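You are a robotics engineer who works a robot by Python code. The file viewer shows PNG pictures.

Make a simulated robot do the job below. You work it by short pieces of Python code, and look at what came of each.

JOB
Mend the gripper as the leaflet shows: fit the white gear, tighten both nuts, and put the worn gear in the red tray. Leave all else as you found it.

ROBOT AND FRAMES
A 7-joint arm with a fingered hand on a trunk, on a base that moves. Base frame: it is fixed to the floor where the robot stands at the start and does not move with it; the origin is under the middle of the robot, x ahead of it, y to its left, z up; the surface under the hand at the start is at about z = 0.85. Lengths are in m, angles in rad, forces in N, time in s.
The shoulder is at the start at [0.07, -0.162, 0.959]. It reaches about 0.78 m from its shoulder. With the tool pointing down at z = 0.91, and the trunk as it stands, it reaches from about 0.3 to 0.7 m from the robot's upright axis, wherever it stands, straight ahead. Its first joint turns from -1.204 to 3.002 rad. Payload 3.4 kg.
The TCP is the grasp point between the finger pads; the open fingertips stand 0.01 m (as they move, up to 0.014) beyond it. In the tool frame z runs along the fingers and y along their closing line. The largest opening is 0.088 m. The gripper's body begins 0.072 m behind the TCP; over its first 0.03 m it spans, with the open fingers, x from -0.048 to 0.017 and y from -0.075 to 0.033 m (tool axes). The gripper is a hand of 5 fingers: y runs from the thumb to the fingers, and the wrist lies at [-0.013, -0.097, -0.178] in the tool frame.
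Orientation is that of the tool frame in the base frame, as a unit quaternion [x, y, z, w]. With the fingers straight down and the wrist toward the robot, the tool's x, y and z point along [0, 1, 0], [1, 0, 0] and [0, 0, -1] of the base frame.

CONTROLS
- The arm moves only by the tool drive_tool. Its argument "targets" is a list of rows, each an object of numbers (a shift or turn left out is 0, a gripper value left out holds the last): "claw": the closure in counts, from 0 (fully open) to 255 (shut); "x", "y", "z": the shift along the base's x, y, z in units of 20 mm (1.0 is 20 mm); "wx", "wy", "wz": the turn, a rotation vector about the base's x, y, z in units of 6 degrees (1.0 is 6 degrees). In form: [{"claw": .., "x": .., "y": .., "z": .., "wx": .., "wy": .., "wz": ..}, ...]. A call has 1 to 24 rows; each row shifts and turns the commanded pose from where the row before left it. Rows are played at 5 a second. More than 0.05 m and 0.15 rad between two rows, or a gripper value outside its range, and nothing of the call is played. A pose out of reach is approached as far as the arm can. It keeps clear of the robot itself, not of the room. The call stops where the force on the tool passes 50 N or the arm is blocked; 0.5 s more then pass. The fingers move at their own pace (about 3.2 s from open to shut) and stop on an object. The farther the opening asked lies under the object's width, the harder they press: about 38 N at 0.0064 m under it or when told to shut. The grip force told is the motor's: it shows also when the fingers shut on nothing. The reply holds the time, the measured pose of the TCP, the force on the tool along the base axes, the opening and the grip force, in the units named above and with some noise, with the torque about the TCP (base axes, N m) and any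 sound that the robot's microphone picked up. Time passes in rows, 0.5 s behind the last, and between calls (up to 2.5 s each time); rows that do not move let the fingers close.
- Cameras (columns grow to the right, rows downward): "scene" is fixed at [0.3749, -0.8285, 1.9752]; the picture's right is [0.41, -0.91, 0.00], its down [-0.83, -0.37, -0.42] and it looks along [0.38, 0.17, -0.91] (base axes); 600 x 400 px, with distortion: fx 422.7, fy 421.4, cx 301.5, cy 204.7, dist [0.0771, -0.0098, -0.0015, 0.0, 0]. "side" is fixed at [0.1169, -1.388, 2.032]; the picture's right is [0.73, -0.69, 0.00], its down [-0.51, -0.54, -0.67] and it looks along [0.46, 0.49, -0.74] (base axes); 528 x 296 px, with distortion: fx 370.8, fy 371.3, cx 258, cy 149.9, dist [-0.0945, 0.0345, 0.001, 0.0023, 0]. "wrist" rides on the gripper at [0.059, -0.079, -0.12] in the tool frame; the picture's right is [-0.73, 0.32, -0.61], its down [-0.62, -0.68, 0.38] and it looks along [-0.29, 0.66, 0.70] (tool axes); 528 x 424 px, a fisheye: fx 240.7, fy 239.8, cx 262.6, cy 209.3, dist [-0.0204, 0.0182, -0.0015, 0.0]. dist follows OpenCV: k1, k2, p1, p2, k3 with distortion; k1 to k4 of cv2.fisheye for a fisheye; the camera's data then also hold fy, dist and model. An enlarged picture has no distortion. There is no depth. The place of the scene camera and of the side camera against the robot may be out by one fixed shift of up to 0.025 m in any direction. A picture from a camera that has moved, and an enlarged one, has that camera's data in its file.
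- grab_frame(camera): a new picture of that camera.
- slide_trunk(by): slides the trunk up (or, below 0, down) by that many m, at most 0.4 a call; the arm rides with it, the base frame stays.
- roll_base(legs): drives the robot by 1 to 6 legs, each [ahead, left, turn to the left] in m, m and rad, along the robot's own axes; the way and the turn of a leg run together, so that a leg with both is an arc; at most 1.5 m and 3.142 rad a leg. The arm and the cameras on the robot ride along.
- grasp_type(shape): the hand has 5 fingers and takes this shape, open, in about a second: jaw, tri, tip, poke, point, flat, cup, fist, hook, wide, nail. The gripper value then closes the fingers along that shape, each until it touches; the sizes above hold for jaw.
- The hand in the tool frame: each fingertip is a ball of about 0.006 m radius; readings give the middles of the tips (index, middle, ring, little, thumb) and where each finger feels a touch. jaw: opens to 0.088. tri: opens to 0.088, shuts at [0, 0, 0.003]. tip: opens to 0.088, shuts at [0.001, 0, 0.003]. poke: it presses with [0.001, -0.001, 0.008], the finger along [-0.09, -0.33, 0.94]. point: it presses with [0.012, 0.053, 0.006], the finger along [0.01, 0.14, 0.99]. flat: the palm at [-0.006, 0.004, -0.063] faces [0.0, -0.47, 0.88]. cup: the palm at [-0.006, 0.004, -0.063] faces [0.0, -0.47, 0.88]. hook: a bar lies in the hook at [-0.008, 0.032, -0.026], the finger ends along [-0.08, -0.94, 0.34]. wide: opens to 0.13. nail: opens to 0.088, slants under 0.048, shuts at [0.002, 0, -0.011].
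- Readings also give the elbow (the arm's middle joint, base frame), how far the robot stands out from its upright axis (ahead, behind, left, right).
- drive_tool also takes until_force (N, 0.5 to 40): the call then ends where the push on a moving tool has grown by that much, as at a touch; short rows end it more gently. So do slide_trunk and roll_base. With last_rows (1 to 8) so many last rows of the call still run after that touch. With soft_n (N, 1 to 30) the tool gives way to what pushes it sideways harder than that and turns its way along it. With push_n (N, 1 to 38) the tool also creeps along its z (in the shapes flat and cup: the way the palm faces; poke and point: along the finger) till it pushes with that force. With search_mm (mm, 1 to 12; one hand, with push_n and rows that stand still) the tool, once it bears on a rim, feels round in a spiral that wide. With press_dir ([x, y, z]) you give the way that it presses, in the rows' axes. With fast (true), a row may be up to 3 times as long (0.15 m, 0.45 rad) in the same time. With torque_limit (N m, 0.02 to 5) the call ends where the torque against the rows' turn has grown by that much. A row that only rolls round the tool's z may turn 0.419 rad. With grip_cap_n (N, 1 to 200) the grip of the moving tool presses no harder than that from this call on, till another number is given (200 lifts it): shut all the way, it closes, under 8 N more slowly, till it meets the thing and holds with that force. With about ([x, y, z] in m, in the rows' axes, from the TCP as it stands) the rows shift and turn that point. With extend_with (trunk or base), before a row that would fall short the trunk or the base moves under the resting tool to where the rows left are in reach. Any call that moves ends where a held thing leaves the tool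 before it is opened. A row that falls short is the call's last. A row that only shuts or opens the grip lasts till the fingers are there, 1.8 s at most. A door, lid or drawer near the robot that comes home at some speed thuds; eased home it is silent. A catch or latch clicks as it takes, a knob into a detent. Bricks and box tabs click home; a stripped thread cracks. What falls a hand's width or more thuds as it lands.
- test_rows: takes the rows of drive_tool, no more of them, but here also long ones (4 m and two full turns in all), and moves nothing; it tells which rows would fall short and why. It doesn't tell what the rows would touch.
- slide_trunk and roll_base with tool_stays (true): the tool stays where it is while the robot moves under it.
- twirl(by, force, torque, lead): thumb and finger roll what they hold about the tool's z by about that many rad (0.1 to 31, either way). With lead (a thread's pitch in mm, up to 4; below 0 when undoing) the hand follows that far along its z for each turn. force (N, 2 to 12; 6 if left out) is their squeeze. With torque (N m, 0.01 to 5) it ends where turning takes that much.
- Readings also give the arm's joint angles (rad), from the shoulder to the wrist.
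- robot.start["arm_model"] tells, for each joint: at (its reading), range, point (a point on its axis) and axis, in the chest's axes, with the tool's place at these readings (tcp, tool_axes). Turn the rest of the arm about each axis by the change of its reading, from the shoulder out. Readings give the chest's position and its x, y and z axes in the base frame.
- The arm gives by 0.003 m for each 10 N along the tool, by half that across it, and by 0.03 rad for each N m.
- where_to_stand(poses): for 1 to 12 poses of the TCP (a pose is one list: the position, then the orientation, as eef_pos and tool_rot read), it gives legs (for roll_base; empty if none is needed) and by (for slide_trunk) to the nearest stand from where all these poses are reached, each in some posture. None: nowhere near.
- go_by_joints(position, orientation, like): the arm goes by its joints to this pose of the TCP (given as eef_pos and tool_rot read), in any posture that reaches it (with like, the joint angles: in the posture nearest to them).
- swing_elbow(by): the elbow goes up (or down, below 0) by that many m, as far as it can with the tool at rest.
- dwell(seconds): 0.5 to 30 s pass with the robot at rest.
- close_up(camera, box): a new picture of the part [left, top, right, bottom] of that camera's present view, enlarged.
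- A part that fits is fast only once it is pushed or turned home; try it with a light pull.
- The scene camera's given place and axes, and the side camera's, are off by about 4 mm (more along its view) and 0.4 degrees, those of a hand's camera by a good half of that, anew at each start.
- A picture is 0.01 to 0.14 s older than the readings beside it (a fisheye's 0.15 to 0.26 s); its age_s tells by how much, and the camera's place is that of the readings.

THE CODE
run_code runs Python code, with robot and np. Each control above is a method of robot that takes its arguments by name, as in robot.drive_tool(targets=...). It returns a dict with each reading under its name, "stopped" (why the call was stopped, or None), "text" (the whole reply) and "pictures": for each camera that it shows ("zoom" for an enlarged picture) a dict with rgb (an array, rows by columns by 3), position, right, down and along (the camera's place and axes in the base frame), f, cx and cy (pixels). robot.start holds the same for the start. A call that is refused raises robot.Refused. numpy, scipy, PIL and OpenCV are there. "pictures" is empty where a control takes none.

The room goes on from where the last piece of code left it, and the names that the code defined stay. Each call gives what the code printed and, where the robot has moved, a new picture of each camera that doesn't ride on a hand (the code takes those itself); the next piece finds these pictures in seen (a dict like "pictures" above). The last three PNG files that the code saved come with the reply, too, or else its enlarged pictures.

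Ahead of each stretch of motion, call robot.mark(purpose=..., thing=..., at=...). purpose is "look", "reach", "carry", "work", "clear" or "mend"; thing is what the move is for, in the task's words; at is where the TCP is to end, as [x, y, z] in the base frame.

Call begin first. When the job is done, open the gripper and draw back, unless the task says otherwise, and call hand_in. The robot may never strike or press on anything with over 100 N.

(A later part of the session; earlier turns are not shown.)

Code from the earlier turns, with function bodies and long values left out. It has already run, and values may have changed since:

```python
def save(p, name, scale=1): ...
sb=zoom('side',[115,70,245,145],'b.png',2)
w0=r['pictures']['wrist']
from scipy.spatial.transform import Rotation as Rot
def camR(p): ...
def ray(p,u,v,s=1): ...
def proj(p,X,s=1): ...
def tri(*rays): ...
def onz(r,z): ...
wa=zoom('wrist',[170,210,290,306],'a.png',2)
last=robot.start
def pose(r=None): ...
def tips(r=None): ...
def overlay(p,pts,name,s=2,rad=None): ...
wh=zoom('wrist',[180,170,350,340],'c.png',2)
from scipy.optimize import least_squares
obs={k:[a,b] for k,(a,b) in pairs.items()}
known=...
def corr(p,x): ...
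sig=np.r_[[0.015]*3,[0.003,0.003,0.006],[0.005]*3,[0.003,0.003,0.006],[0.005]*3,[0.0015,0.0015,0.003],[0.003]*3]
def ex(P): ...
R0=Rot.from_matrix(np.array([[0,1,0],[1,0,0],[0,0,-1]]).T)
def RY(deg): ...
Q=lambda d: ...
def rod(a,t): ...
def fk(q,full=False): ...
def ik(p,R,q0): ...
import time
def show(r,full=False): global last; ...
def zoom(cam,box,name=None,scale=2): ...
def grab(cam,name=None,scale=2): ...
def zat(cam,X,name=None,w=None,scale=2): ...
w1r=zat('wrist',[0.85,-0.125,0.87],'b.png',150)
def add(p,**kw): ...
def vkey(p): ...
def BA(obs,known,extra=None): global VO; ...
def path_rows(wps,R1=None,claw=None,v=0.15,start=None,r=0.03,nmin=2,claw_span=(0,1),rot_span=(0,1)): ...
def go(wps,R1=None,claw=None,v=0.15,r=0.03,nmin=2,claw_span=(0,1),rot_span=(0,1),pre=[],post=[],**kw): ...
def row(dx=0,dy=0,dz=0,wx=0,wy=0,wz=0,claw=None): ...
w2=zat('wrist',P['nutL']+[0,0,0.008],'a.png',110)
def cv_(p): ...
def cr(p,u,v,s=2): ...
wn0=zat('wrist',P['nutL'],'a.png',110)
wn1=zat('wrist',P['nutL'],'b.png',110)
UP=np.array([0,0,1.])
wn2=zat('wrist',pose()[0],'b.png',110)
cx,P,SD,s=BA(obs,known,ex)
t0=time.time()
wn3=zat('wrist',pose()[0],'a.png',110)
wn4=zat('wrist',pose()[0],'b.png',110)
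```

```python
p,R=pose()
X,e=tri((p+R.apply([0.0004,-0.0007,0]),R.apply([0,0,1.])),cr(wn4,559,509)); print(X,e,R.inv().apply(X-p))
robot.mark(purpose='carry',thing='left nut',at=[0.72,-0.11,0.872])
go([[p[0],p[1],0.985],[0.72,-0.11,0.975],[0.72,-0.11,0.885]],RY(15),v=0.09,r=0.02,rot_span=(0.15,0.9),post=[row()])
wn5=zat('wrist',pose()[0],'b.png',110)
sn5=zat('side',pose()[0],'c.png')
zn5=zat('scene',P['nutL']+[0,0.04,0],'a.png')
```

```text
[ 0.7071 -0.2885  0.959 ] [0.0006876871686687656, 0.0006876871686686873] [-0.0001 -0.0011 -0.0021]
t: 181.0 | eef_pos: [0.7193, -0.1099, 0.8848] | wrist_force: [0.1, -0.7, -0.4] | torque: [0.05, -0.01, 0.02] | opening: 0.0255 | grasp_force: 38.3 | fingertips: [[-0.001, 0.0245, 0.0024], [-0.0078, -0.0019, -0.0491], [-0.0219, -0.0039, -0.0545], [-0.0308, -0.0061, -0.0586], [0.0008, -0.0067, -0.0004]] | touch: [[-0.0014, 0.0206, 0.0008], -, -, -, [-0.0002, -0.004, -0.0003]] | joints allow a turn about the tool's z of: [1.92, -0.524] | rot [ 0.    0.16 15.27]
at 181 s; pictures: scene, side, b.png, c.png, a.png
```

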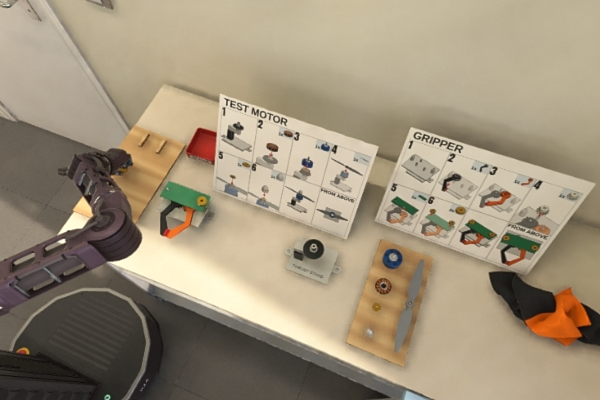

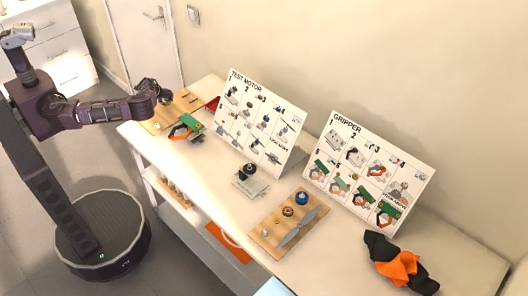

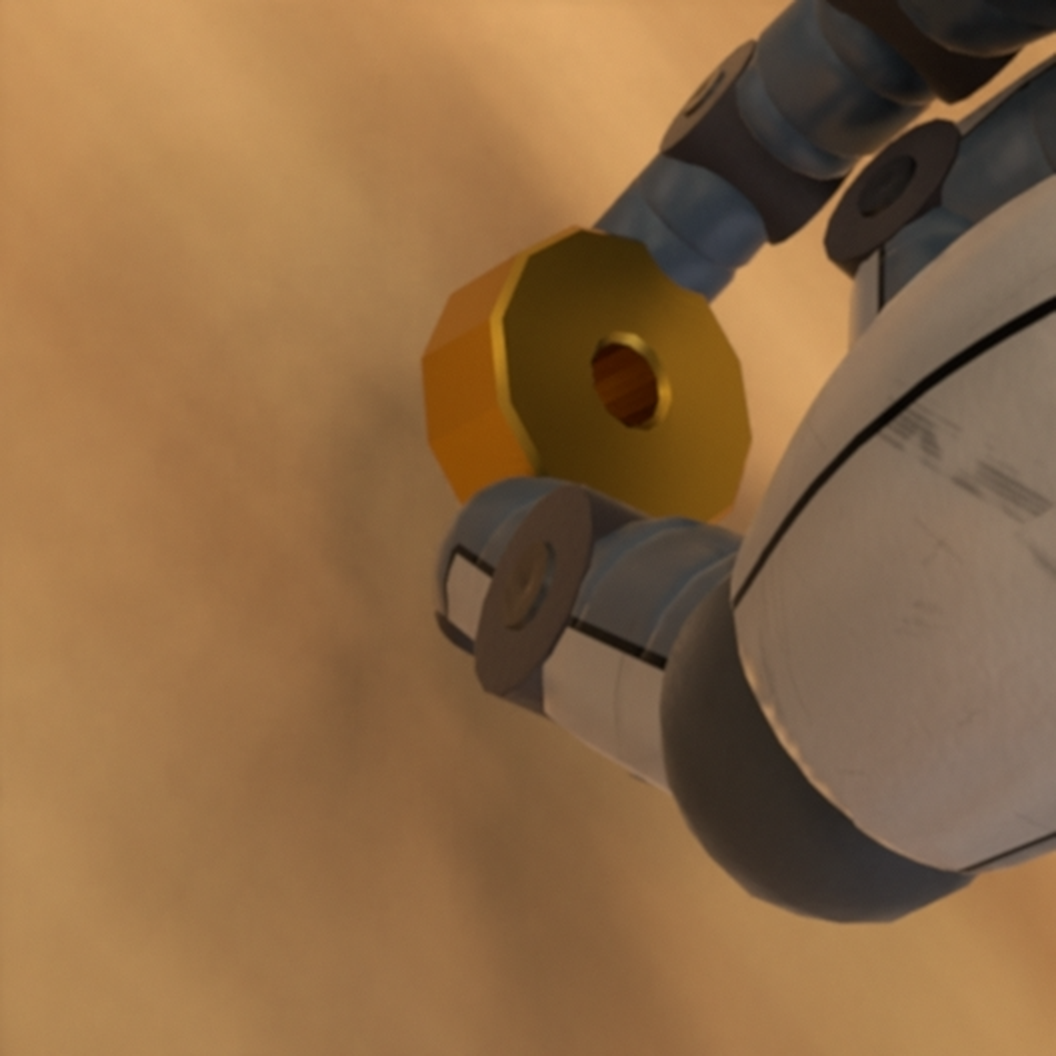

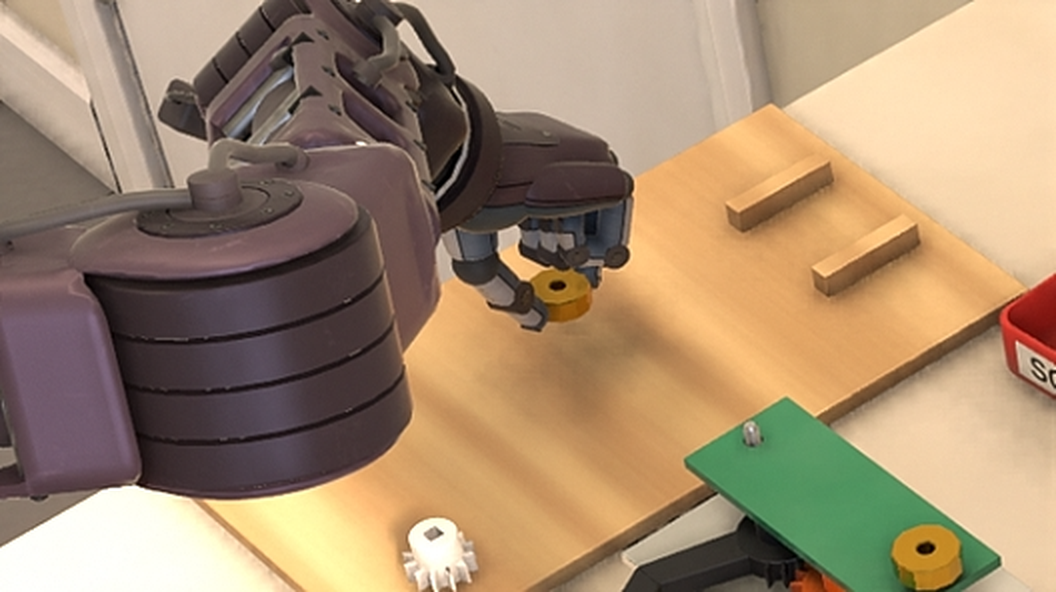

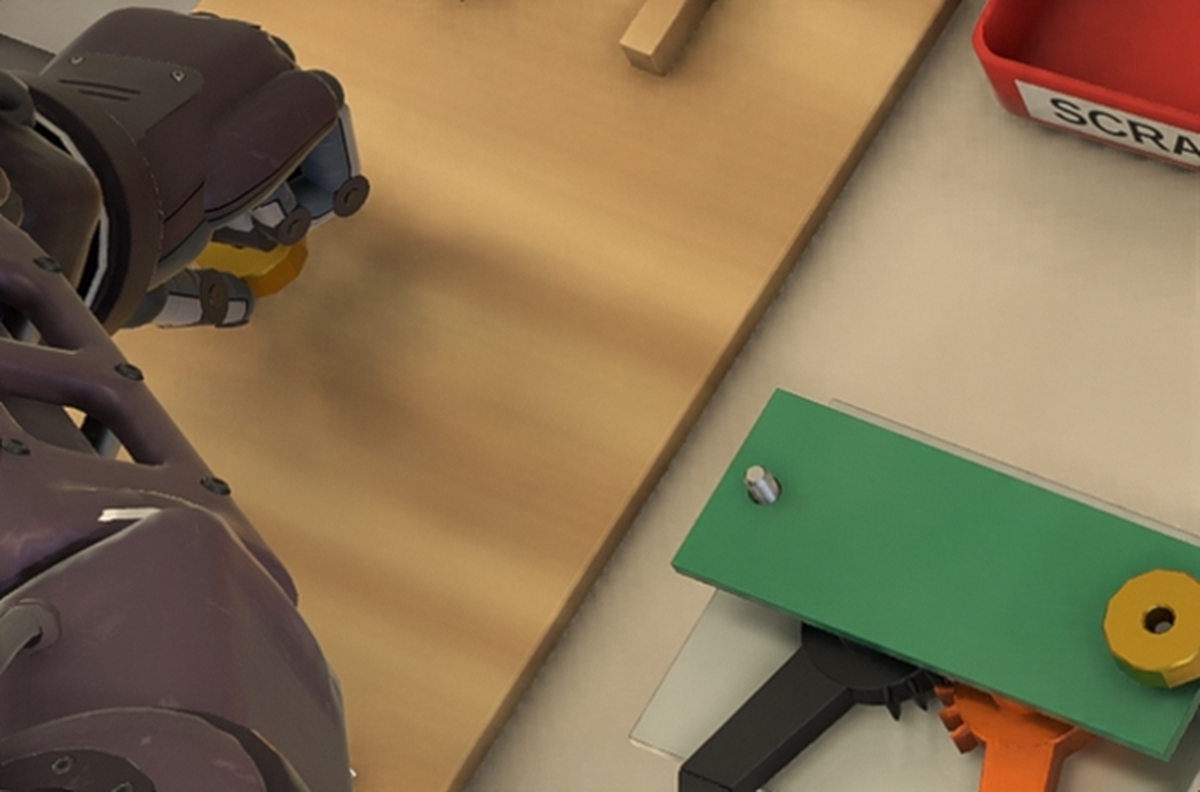

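```python
show(robot.drive_tool(targets=[row(dz=-0.004)]*2+[row(dz=-0.002)]*2+[row(dz=-0.001)]*9,until_force=2.0,grip_cap_n=8))
wn6=zat('wrist',pose()[0],'b.png',110)
sn6=zat('side',pose()[0],'c.png',50)
```

```text
t: 183.3 | eef_pos: [0.7195, -0.1094, 0.8724] | wrist_force: [-0.3, 0.8, 1.0] | torque: [0.01, -0.04, 0.01] | opening: 0.0187 | grasp_force: 7.9 | fingertips: [[-0.0008, 0.0137, 0.0032], [-0.0072, -0.0019, -0.0488], [-0.0202, -0.0037, -0.0555], [-0.0308, -0.0061, -0.0586], [0.0009, -0.0185, 0.0035]] | touch: [[0.0001, 0.0097, 0.0029], -, -, -, [0.0014, -0.0137, 0.0035]] | joints allow a turn about the tool's z of: [1.92, -0.524] | stopped in row 9: the force on the tool changed by as much as was asked; the commanded pose now lies on the row's line, as far along as the tool got | rot [ 0.    0.32 15.27]
at 183 s; pictures: scene, side, b.png, c.png
```

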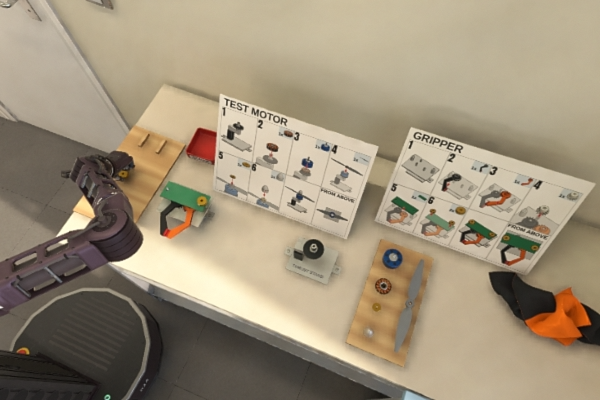

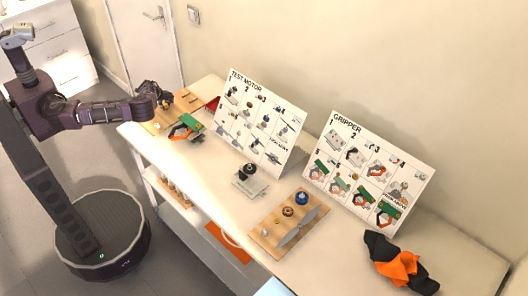

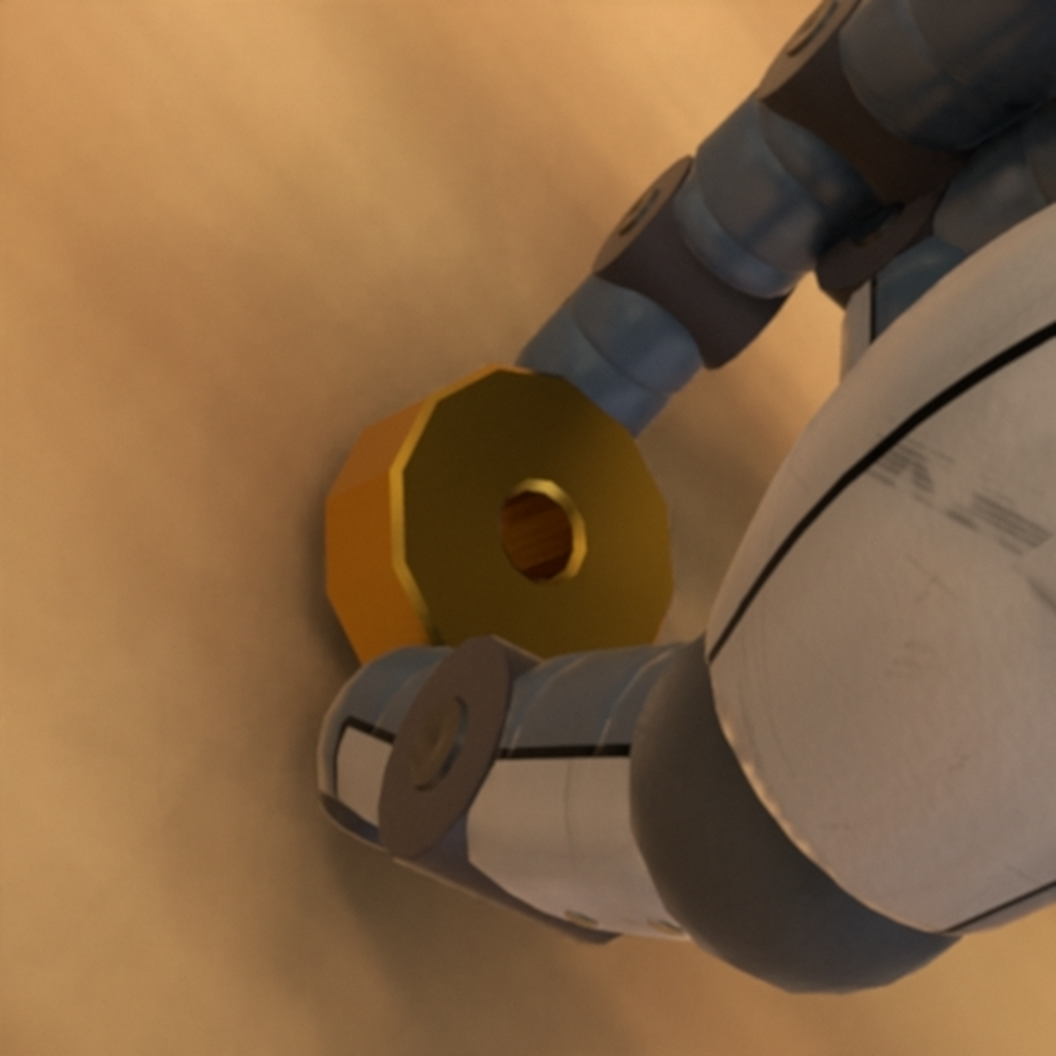

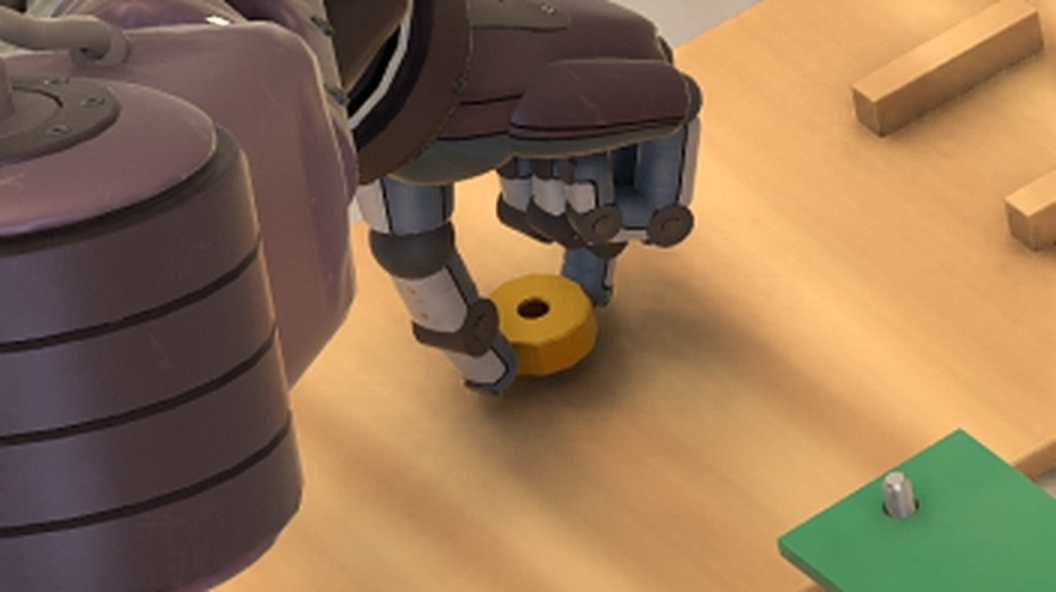

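```python
print(tri(cr(wn6,544,530),cr(sn6,533,307)),P['bFR'],P['bBR'])
print('stud top',tri((P['nutL'],UP),cr(zn5,755,474)),tri((P['nutL'],UP),cr(sn6,895,480)))
print('hole',tri((P['nutL'],UP),cr(zn5,765,489)))
def fit_circle(p,uvs,c0,r0,n0=(0,0),fixr=True,extra=None):
    rs=[cr(p,u,v) for u,v in uvs]
    def res(x):
        c=x[:3]; n=np.array([x[3],x[4],1.]); n/=np.linalg.norm(n); r=r0 if fixr else x[5]
        o=[np.linalg.norm(a+d*((c-a)@n)/(d@n)-c)-r for a,d in rs]
        for (a,d),w in (extra or []): o+=list(w*np.cross(c-a,d))
        return np.array(o)*1000
    s=least_squares(res,np.r_[c0,n0,r0],x_scale=[.001]*3+[.05,.05,.001])
    return s.x[:3],np.degrees(s.x[3:5]),s.x[5],np.abs(s.fun).max()
print(fit_circle(wn6,[(497,365),(568,377),(668,504),(675,586),(393,556),(390,468),(428,398),(427,630)],[0.718,-0.11,0.874],0.0128,extra=[(cr(sn6,533,307),0.3),(cr(wn6,544,530),1)]))
```

```text
(array([ 0.7182, -0.1106,  0.873 ]), [0.0004754943157893964, 0.0004754943157894041]) [ 0.5711 -0.222   0.8581] [ 0.8884 -0.2136  0.8585]
stud top (array([ 0.7073, -0.288 ,  0.9433]), [1.9986454884068507e-05, 1.998645488415969e-05]) (array([ 0.7072, -0.288 ,  0.9426]), [6.489799893237693e-05, 6.489799893215642e-05])
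hole (array([ 0.7073, -0.288 ,  0.9355]), [4.1979727421364876e-05, 4.1979727421281494e-05])
(array([ 0.7179, -0.1106,  0.8722]), array([0.7288, 0.9112]), np.float64(0.0128), np.float64(0.30791156799528374))
at 183 s; pictures: none, as the robot has not moved
```

```python
robot.mark(purpose='clear',thing='left nut',at=[0.7195,-0.1094,0.90])
show(robot.drive_tool(targets=[row(claw=150)]))
wn7=zat('wrist',pose()[0],'a.png',110)
robot.mark(purpose='reach',thing='right nut',at=[0.711,-0.394,0.946])
p=pose()[0]
go([[p[0],p[1],0.99],[0.711,-0.394,1.0],[0.711,-0.394,0.972]],RY(-10),v=0.13,r=0.04,rot_span=(0.15,0.9),post=[row()])
w3=zat('wrist',P['nutR']+[0,0,0.004],'b.png',110)
z3=zat('scene',[0.718,-0.11,0.872],'c.png')
```

```text
t: 184.8 | eef_pos: [0.7193, -0.1115, 0.8712] | wrist_force: [0.0, -0.9, -0.2] | mean force: [-0.13, 0.16, 0.31] | torque: [0.03, -0.01, -0.02] | opening: 0.0366 | grasp_force: 0.1 | fingertips: [[-0.0002, 0.0232, 0.0028], [-0.0066, -0.0028, -0.0404], [-0.0207, -0.0073, -0.0475], [-0.0312, -0.0072, -0.0522], [0.0005, -0.0251, 0.003]] | joints allow a turn about the tool's z of: [1.92, -0.524] | rot [ 0.    0.16 15.27]
t: 188.3 | eef_pos: [0.7097, -0.3926, 0.9719] | wrist_force: [0.0, -0.1, -0.4] | torque: [0.0, 0.02, -0.01] | opening: 0.0358 | grasp_force: 0.1 | fingertips: [[-0.0002, 0.0232, 0.0028], [-0.0066, -0.0028, -0.0404], [-0.0207, -0.0073, -0.0475], [-0.0312, -0.0072, -0.0522], [0.0005, -0.0251, 0.003]] | joints allow a turn about the tool's z of: [1.222, -1.396] | rot [  0.    -0.16 -10.14]
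at 188 s; pictures: scene, side, a.png, b.png, c.png
```

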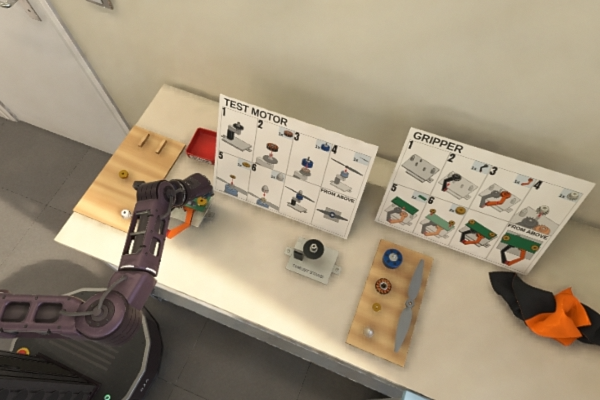

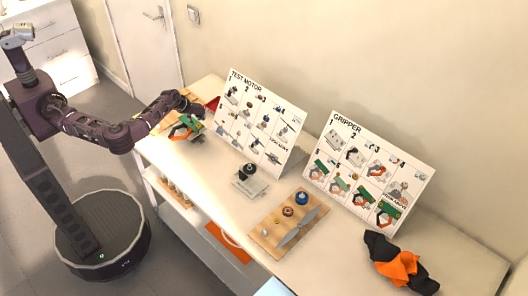

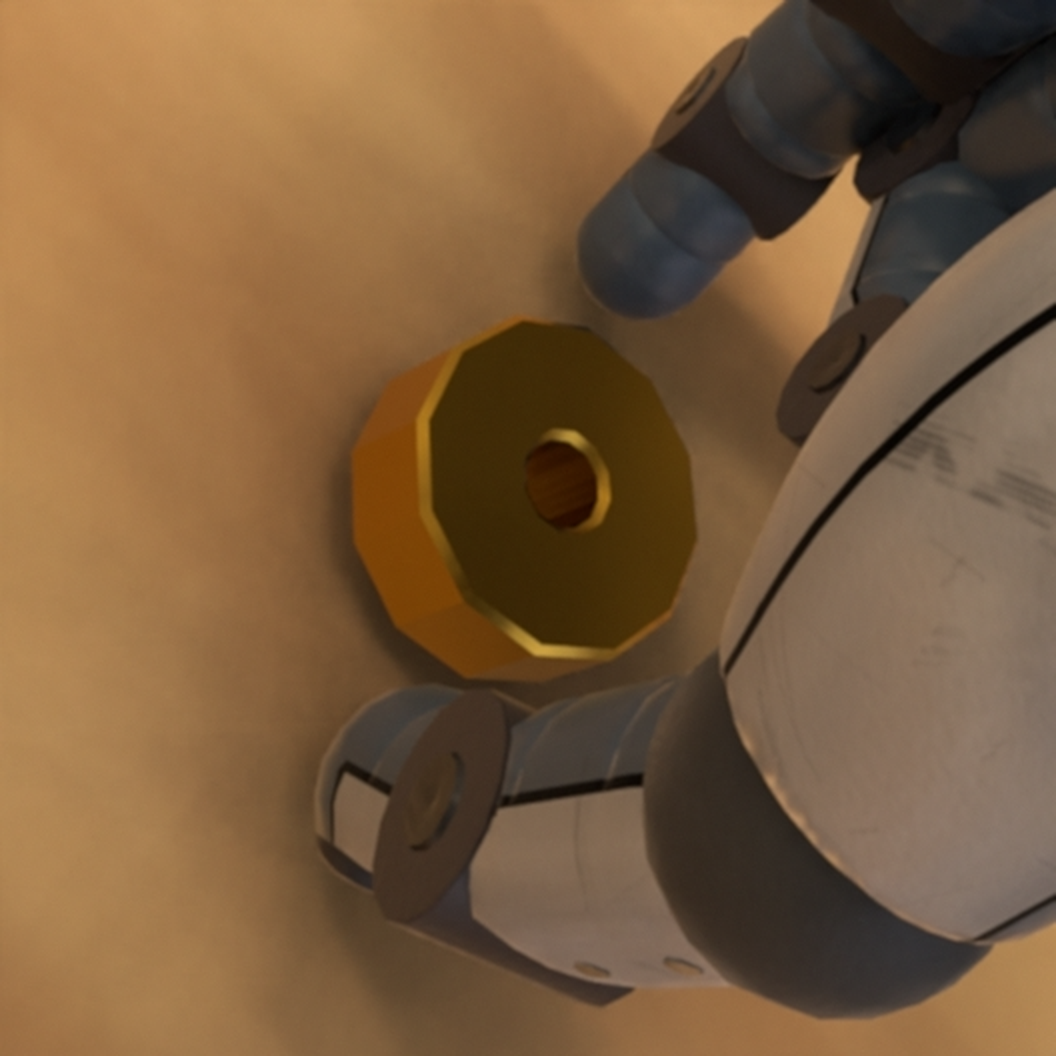

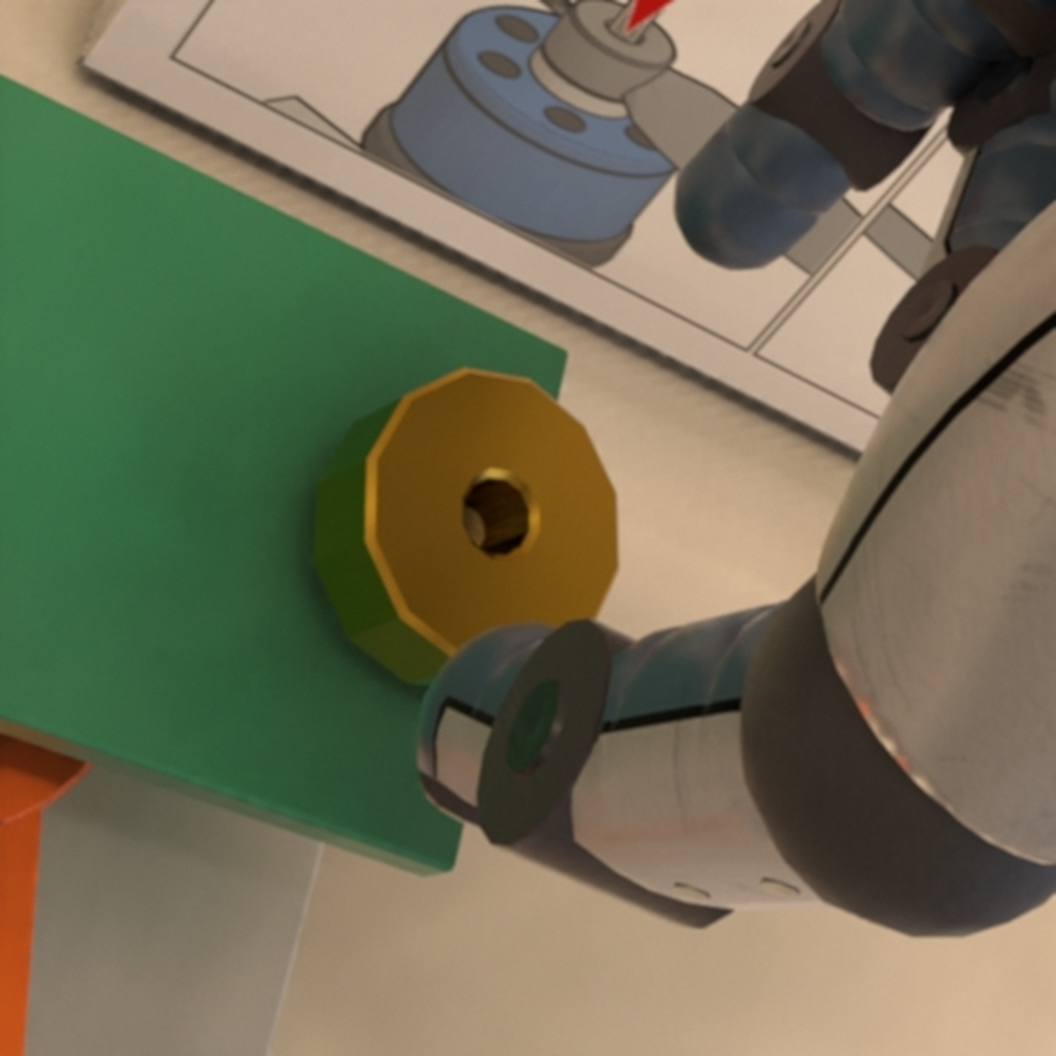

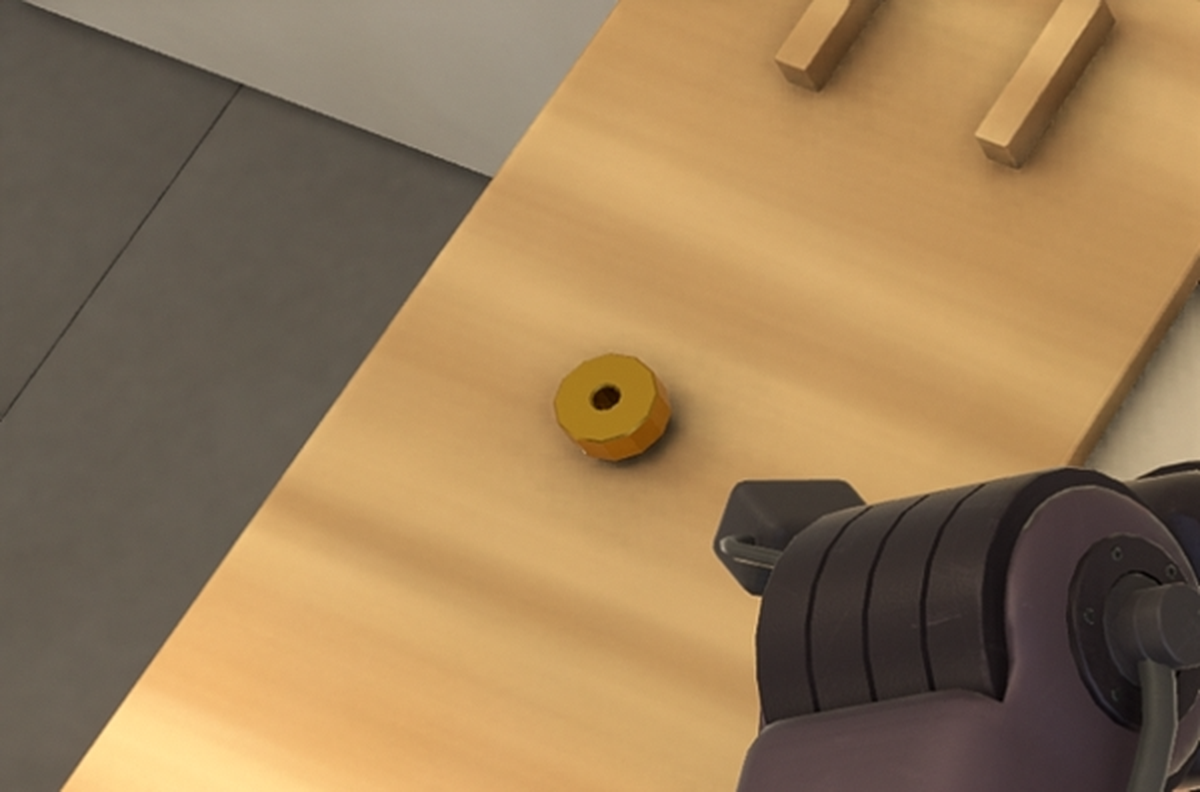

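```python
add(w3,nutR=(501,513,2),covBR=(568,352,2),covFR=(452,868,2))
add(wn7,nut1=(568,481,2)); add(z3,nut1=(605,397))
add(zn5,covFL=(671,565),covBL=(778,388))
cx,P,SD,s=BA(obs,known,ex)
print(P['nutR'],P['nutL'],P['nut1'],VO[vkey(w3)],VO[vkey(wn7)])
Rtc=pose(robot.start)[1].as_matrix().T@camR(w0)
E=[(w0,[0.5294,-0.143,1.071]),(w1r,[0.7184,-0.1436,1.0716]),(w2,[0.7071,-0.2867,0.975]),(wn0,[0.7053,-0.2868,0.9493]),(wn1,[0.7054,-0.287,0.9509]),(wn2,[0.7082,-0.2857,0.9537]),(wn3,[0.7055,-0.2895,0.9497]),(wn4,[0.7073,-0.2874,0.9569]),(wn5,[0.7193,-0.1099,0.8848]),(wn6,[0.7195,-0.1094,0.8724]),(wn7,[0.7193,-0.1115,0.8712]),(w3,[0.7097,-0.3926,0.9719])]
offs=[]
for p,e in E:
    Rt=camR(p)@Rtc.T; o=Rt.T@(p['position']-e); offs.append(o); print(p['position'],o)
OFF=np.mean(offs,0); print(OFF,np.std(offs,0))
for p,e in E:
    Rt=camR(p)@Rtc.T; print(p['position']-Rt@OFF,e,(Rot.from_matrix(Rt)*R0.inv()).as_rotvec(degrees=True))
```

```text
outlier bFR wrist (497, 799) [-0.4151  3.6653]
outlier bBR side (744, 263) [2.8323 1.7864]
[ 0.7109 -0.3935  0.9483] [ 0.7072 -0.2876  0.9485] [ 0.7189 -0.1112  0.8749] [ 0.0006 -0.0004  0.0008 -0.0008 -0.0007  0.0002] [-0.0001 -0.0001 -0.0001 -0.      0.0002 -0.0001]
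[ 0.4505 -0.0829  1.193 ] [ 0.0606 -0.0785 -0.122 ]
[ 0.6405 -0.0827  1.1927] [ 0.0615 -0.0775 -0.121 ]
[ 0.6259 -0.2299  1.097 ] [ 0.0605 -0.0787 -0.1219]
[ 0.6257 -0.2287  1.0681] [ 0.0602 -0.0771 -0.1194]
[ 0.6184 -0.3302  1.0724] [ 0.058  -0.0785 -0.1211]
[ 0.6276 -0.3456  1.0754] [ 0.0598 -0.0799 -0.1222]
[ 0.6242 -0.2334  1.0707] [ 0.0598 -0.0786 -0.121 ]
[ 0.628  -0.348   1.0771] [ 0.0592 -0.0793 -0.1209]
[ 0.6286 -0.0728  1.0076] [ 0.0602 -0.078  -0.1224]
[ 0.6288 -0.0737  0.992 ] [ 0.0585 -0.0783 -0.1193]
[ 0.6301 -0.0756  0.9927] [ 0.0588 -0.0764 -0.1213]
[ 0.6432 -0.3192  1.0926] [ 0.0609 -0.0776 -0.121 ]
[ 0.0598 -0.0782 -0.1211] [0.001  0.0009 0.0009]
[ 0.5291 -0.1423  1.0719] [0.5294, -0.143, 1.071] [ 0.162 -0.162  0.081]
[ 0.7191 -0.1419  1.0715] [0.7184, -0.1436, 1.0716] [ 0.1771 -0.0952  0.1561]
[ 0.7066 -0.2861  0.9758] [0.7071, -0.2867, 0.975] [ 0.3176 -0.1554  2.1641]
[ 0.7064 -0.2864  0.9476] [0.7053, -0.2868, 0.9493] [-0.1709 -0.3154  1.794 ]
[ 0.7069 -0.2881  0.9509] [0.7054, -0.287, 0.9509] [ 0.4564  0.2043 62.3413]
[ 0.7077 -0.2874  0.9547] [0.7082, -0.2857, 0.9537] [ 1.3458 -0.3034 71.8691]
[ 0.7051 -0.2896  0.9496] [0.7055, -0.2895, 0.9497] [ 0.269  -0.2257  2.235 ]
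[ 0.7076 -0.2886  0.9567] [0.7073, -0.2874, 0.9569] [ 1.373  -0.4388 72.5637]
[ 0.7194 -0.1095  0.886 ] [0.7193, -0.1099, 0.8848] [ 0.1918  0.1703 15.329 ]
[ 0.7197 -0.1107  0.8706] [0.7195, -0.1094, 0.8724] [ 0.0618  0.1354 15.279 ]
[ 0.7213 -0.112   0.8714] [0.7193, -0.1115, 0.8712] [ 0.1884  0.026  15.4556]
[ 0.7105 -0.3917  0.9718] [0.7097, -0.3926, 0.9719] [  0.1366  -0.3917 -10.1677]
at 188 s; pictures: none, as the robot has not moved
```

```python
Rtc=Rot.from_rotvec(np.radians([-0.17,0.12,-0.05])).as_matrix()@pose(robot.start)[1].as_matrix()
Rtc=Rtc.T@camR(w0)
def toolof(p,fit=False):
    R=camR(p); c=np.array(p['position'])
    if fit and vkey(p) in VO:
        o=VO[vkey(p)]; c=c+o[:3]; R=Rot.from_rotvec(o[3:]).as_matrix()@R
    Rt=Rot.from_matrix(R@Rtc.T); return c-Rt.apply(OFF),Rt
def tw(p,x,fit=False):
    t,R=toolof(p,fit); return t+R.apply(x)
known=known[:2]+[(wh,560,191,tw(wh,[0.0049,0.0497,0.0021]),3),(wh,626,248,tw(wh,[-0.0091,0.0509,0.0026]),3),(wh,701,296,tw(wh,[-0.0229,0.0502,0.0002]),3),
 (w2,746,176,tw(w2,[-0.0002,0.0278,0.0038]),3),(wn0,564,285,tw(wn0,[0.0007,0.0231,0.0028]),3),(wn1,620,293,tw(wn1,[0.0007,0.021,0.003]),3),(wn2,610,300,tw(wn2,[0.0008,0.0221,0.0039]),3),(w3,739,204,tw(w3,[-0.0002,0.0232,0.0028]),3)]
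import inspect
def BA(obs,known,extra=None,quiet=False):
    names=[n for n in obs if len(obs[n])>1]
    views=sorted({vkey(o[0]) for n in names for o in obs[n] if o[0]['cam']=='wrist'})
    X0=np.array([tri(*[ray(corr(o[0],cx),o[1],o[2],2) for o in obs[n]])[0] for n in names])
    rows=[(i,o) for i,n in enumerate(names) for o in obs[n]]
    idx=np.array([i for i,o in rows]); O=[o for i,o in rows]+[(k[0],k[1],k[2],k[4]) for k in known]
    XK=np.array([k[3] for k in known])
    ci=np.array([{'scene':0,'side':1,'wrist':2}[o[0]['cam']] for o in O])
    vi=np.array([views.index(vkey(o[0])) if (o[0]['cam']=='wrist' and j<len(rows)) else len(views) for j,o in enumerate(O)])
    Rs=np.array([camR(o[0]) for o in O]);Ps=np.array([o[0]['position'] for o in O])
    F=np.array([o[0]['f'] for o in O]);C=np.array([[o[0]['cx'],o[0]['cy']] for o in O])
    UV=np.array([o[1:3] for o in O],float);S=np.array([o[3] if len(o)>3 else 1.5 for o in O])
    nv=len(views); vs=np.tile([0.0007]*3+[0.001]*3,nv)
    def res(v):
        x=v[:21];V=np.r_[v[21:21+6*nv],np.zeros(6)].reshape(-1,6);X=v[21+6*nv:].reshape(-1,3)
        c=x[3:].reshape(3,6)
        R2=Rot.from_rotvec(V[vi,3:]).as_matrix()@Rs@Rot.from_rotvec(c[ci,3:]).as_matrix()
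        P2=Ps+np.einsum('nij,nj->ni',Rs,c[ci,:3])+(ci<2)[:,None]*x[:3]+V[vi,:3]
        d=np.einsum('nji,nj->ni',R2,np.r_[X[idx],XK]-P2)
        uv=(F[:,None]*d[:,:2]/d[:,2:]+C+0.5)*2-0.5
        out=[((uv-UV)/S[:,None]).ravel(),x/sig,v[21:21+6*nv]/vs]
        if extra: out.append(np.array(extra(dict(zip(names,X)))))
        return np.concatenate(out)
    s=least_squares(res,np.r_[cx,np.zeros(6*nv),X0.ravel()],x_scale=0.001,loss='soft_l1',f_scale=2)
    cov=np.linalg.inv(s.jac.T@s.jac); sd=np.sqrt(np.diag(cov))
    rr=s.fun[:2*len(O)].reshape(-1,2)
    for j in np.where(np.linalg.norm(rr,axis=1)>2.5)[0]: print('outlier',names[idx[j]] if j<len(idx) else 'known',O[j][0]['cam'],O[j][1:3],rr[j])
    global VO; VO=dict(zip(views,s.x[21:21+6*nv].reshape(-1,6)))
    return s.x[:21],dict(zip(names,s.x[21+6*nv:].reshape(-1,3))),dict(zip(names,sd[21+6*nv:].reshape(-1,3))),s
obs['bFR'][0]=(wa,496,804); obs['bBR'][2]=(sb,747,265)
cx,P,SD,s=BA(obs,known,ex)
print(cx,s.cost);print(P['nutR'],P['nutL'],P['nut1'],P['covFL'],P['bFR'])
t,R=toolof(w3,True); print(t,pose()[0])
def go(wps,R1=None,claw=None,v=0.15,r=0.03,nmin=2,claw_span=(0,1),rot_span=(0,1),pre=[],post=[],start=None,**kw):
    return show(robot.drive_tool(targets=pre+path_rows(wps,R1,claw,v,start,r,nmin,claw_span,rot_span)+post,**kw))
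go([P['nutR']+[0.0008,0,-0.0028]],RY(-10),v=0.04,start=(t,R),post=[row()])
w4=zat('wrist',pose()[0],'a.png',110)
robot.mark(purpose='work',thing='right nut',at=[0.711,-0.394,0.955])
show(robot.twirl(by=-31,lead=-1.0))
w5=zat('wrist',pose()[0],'b.png',110)
```

```text
outlier known wrist (610, 300) [-2.4485  0.6746]
outlier known wrist (739, 204) [0.3645 4.2486]
[-0.0015 -0.0086  0.0016 -0.0017 -0.      0.0029 -0.0015  0.0022  0.0003  0.0016  0.0004 -0.0058  0.0019 -0.0022  0.0024 -0.001  -0.0003 -0.0028
 -0.0026 -0.001   0.0025] 56.936580650637694
[ 0.7108 -0.3939  0.9485] [ 0.7069 -0.2878  0.9486] [ 0.7183 -0.1114  0.8749] [ 0.6818 -0.2781  0.9343] [ 0.5707 -0.2215  0.8576]
[ 0.7109 -0.3928  0.9733] [ 0.7097 -0.3926  0.9719]
t: 189.4 | eef_pos: [0.7121, -0.3933, 0.9444] | wrist_force: [0.3, -1.5, 1.8] | torque: [-0.01, -0.01, 0.01] | opening: 0.0358 | grasp_force: 0.1 | fingertips: [[-0.0002, 0.0232, 0.0028], [-0.0066, -0.0028, -0.0404], [-0.0207, -0.0073, -0.0475], [-0.0312, -0.0072, -0.0522], [0.0005, -0.0251, 0.003]] | touch: [[-0.0003, 0.0239, 0.0086], -, -, -, [0.0, -0.0248, 0.0089]] | joints allow a turn about the tool's z of: [1.396, -1.396] | rot [ -0.24   0.41 -10.14]
t: 256.3 | eef_pos: [0.7121, -0.3925, 0.9502] | wrist_force: [-0.4, 0.2, 0.8] | mean force: [-0.3, -0.01, -0.39] | torque: [0.04, 0.0, 0.01] | opening: 0.0351 | grasp_force: 0.0 | fingertips: [[0.0007, 0.0226, 0.0031], [-0.007, -0.0044, -0.0409], [-0.0205, -0.0052, -0.0505], [-0.0307, -0.0056, -0.0548], [0.0016, -0.0239, 0.0025]] | fingers rolled: -10.472 | strokes: 7 | rot [ 0.84 -0.84 49.5 ]
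at 256 s; pictures: scene, side, a.png, b.png
```

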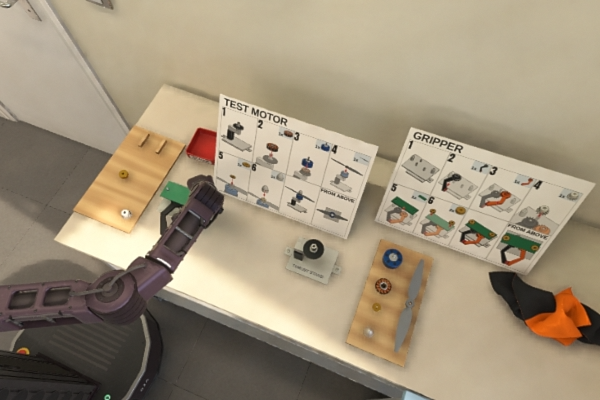

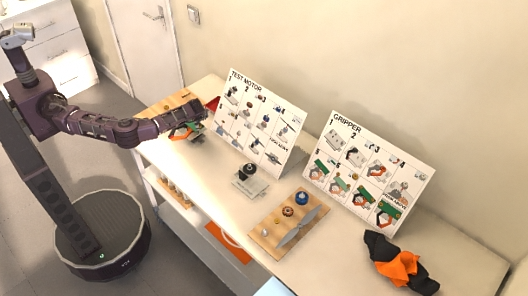

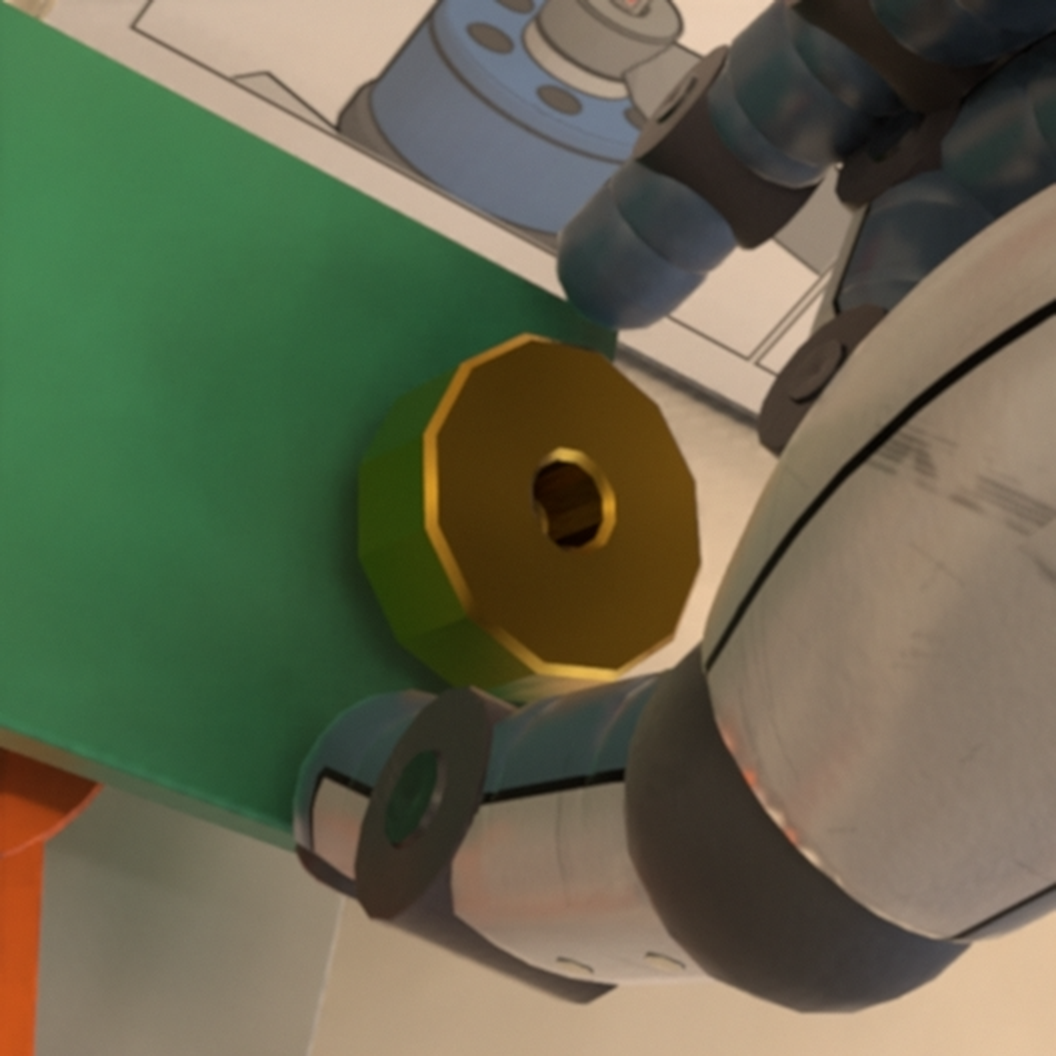

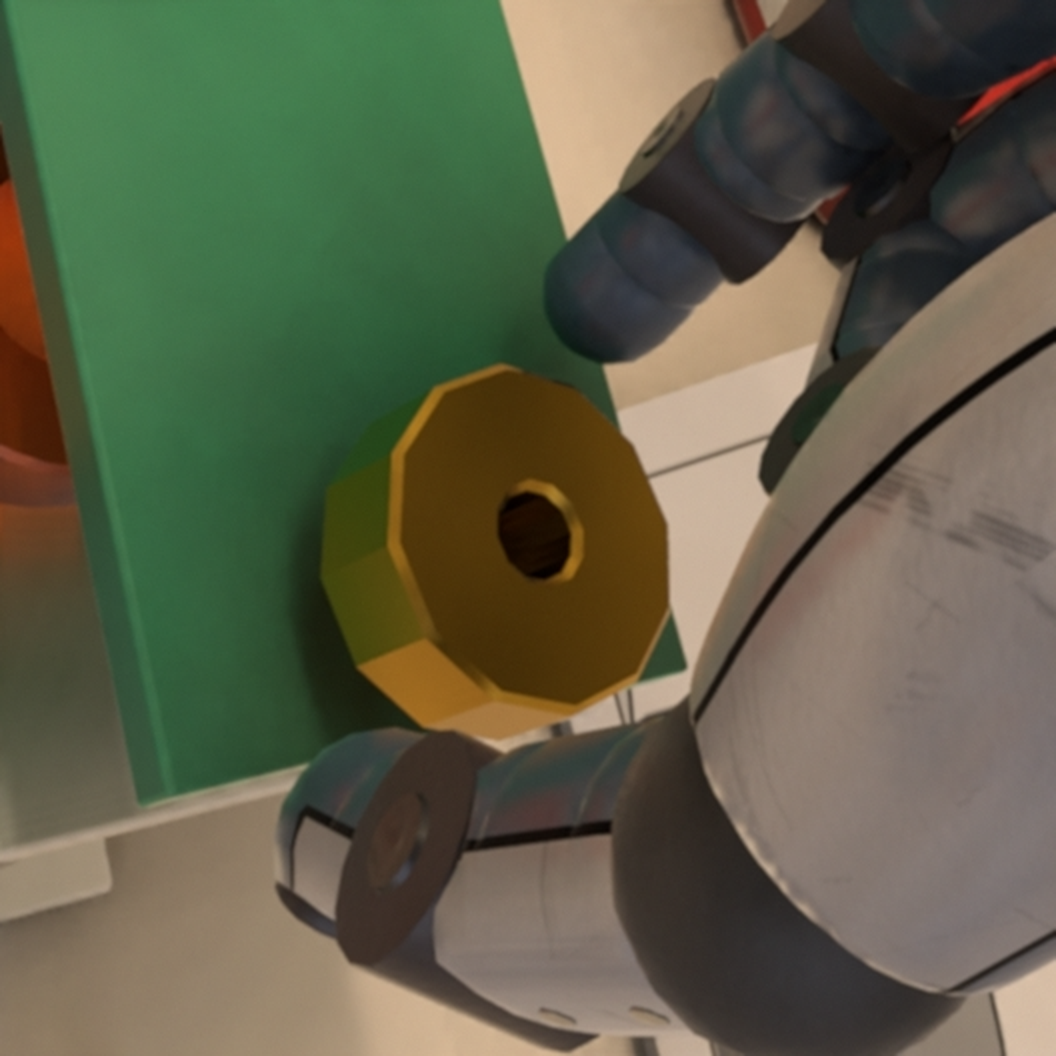

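```python
add(w4,nutR=(574,499,2))
add(w5,covBR=(686,669,2),covFR=(169,797,2))
cx,P,SD,s=BA(obs,known,ex)
X,e=tri((P['nutR'],UP),cr(w5,540,531)); print(P['nutR'],X,e,toolof(w5,True)[0],toolof(w4,True)[0])
t,R=toolof(w5,True)
go([[P['nutR'][0]+0.001,P['nutR'][1]+0.0005,X[2]-0.0035]],RY(-10),start=(t,R))
show(robot.twirl(by=-31,lead=-1.0))
w6=zat('wrist',pose()[0],'b.png',110)
```

```text
outlier known wrist (610, 300) [-2.4537  0.6956]
outlier known wrist (739, 204) [0.3634 4.2694]
[ 0.711  -0.3941  0.9485] [ 0.711  -0.3942  0.9502] [4.613040717725847e-05, 4.6130407177316245e-05] [ 0.712  -0.3936  0.9487] [ 0.7119 -0.3937  0.9454]
t: 259.4 | eef_pos: [0.711, -0.3931, 0.9469] | wrist_force: [-0.3, -0.3, 0.3] | torque: [0.0, 0.01, -0.02] | opening: 0.0352 | grasp_force: 0.1 | fingertips: [[0.0007, 0.0226, 0.0031], [-0.0076, -0.0034, -0.0406], [-0.0205, -0.0059, -0.0454], [-0.0312, -0.0068, -0.0526], [0.0016, -0.0239, 0.0025]] | joints allow a turn about the tool's z of: [1.396, -1.396] | rot [-0.08 -0.08 -9.82]
t: 325.3 | eef_pos: [0.7105, -0.3938, 0.9508] | wrist_force: [0.6, -0.2, -0.4] | mean force: [-0.44, -0.11, -0.25] | torque: [-0.01, 0.0, -0.01] | opening: 0.0289 | grasp_force: 0.1 | fingertips: [[0.0, 0.0212, 0.0034], [-0.0069, -0.0039, -0.0405], [-0.0202, -0.0062, -0.0473], [-0.0315, -0.008, -0.0526], [0.0004, -0.0209, 0.0029]] | fingers rolled: -10.472 | strokes: 7 | rot [ 1.    0.33 49.5 ]
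at 325 s; pictures: scene, side, b.png
```

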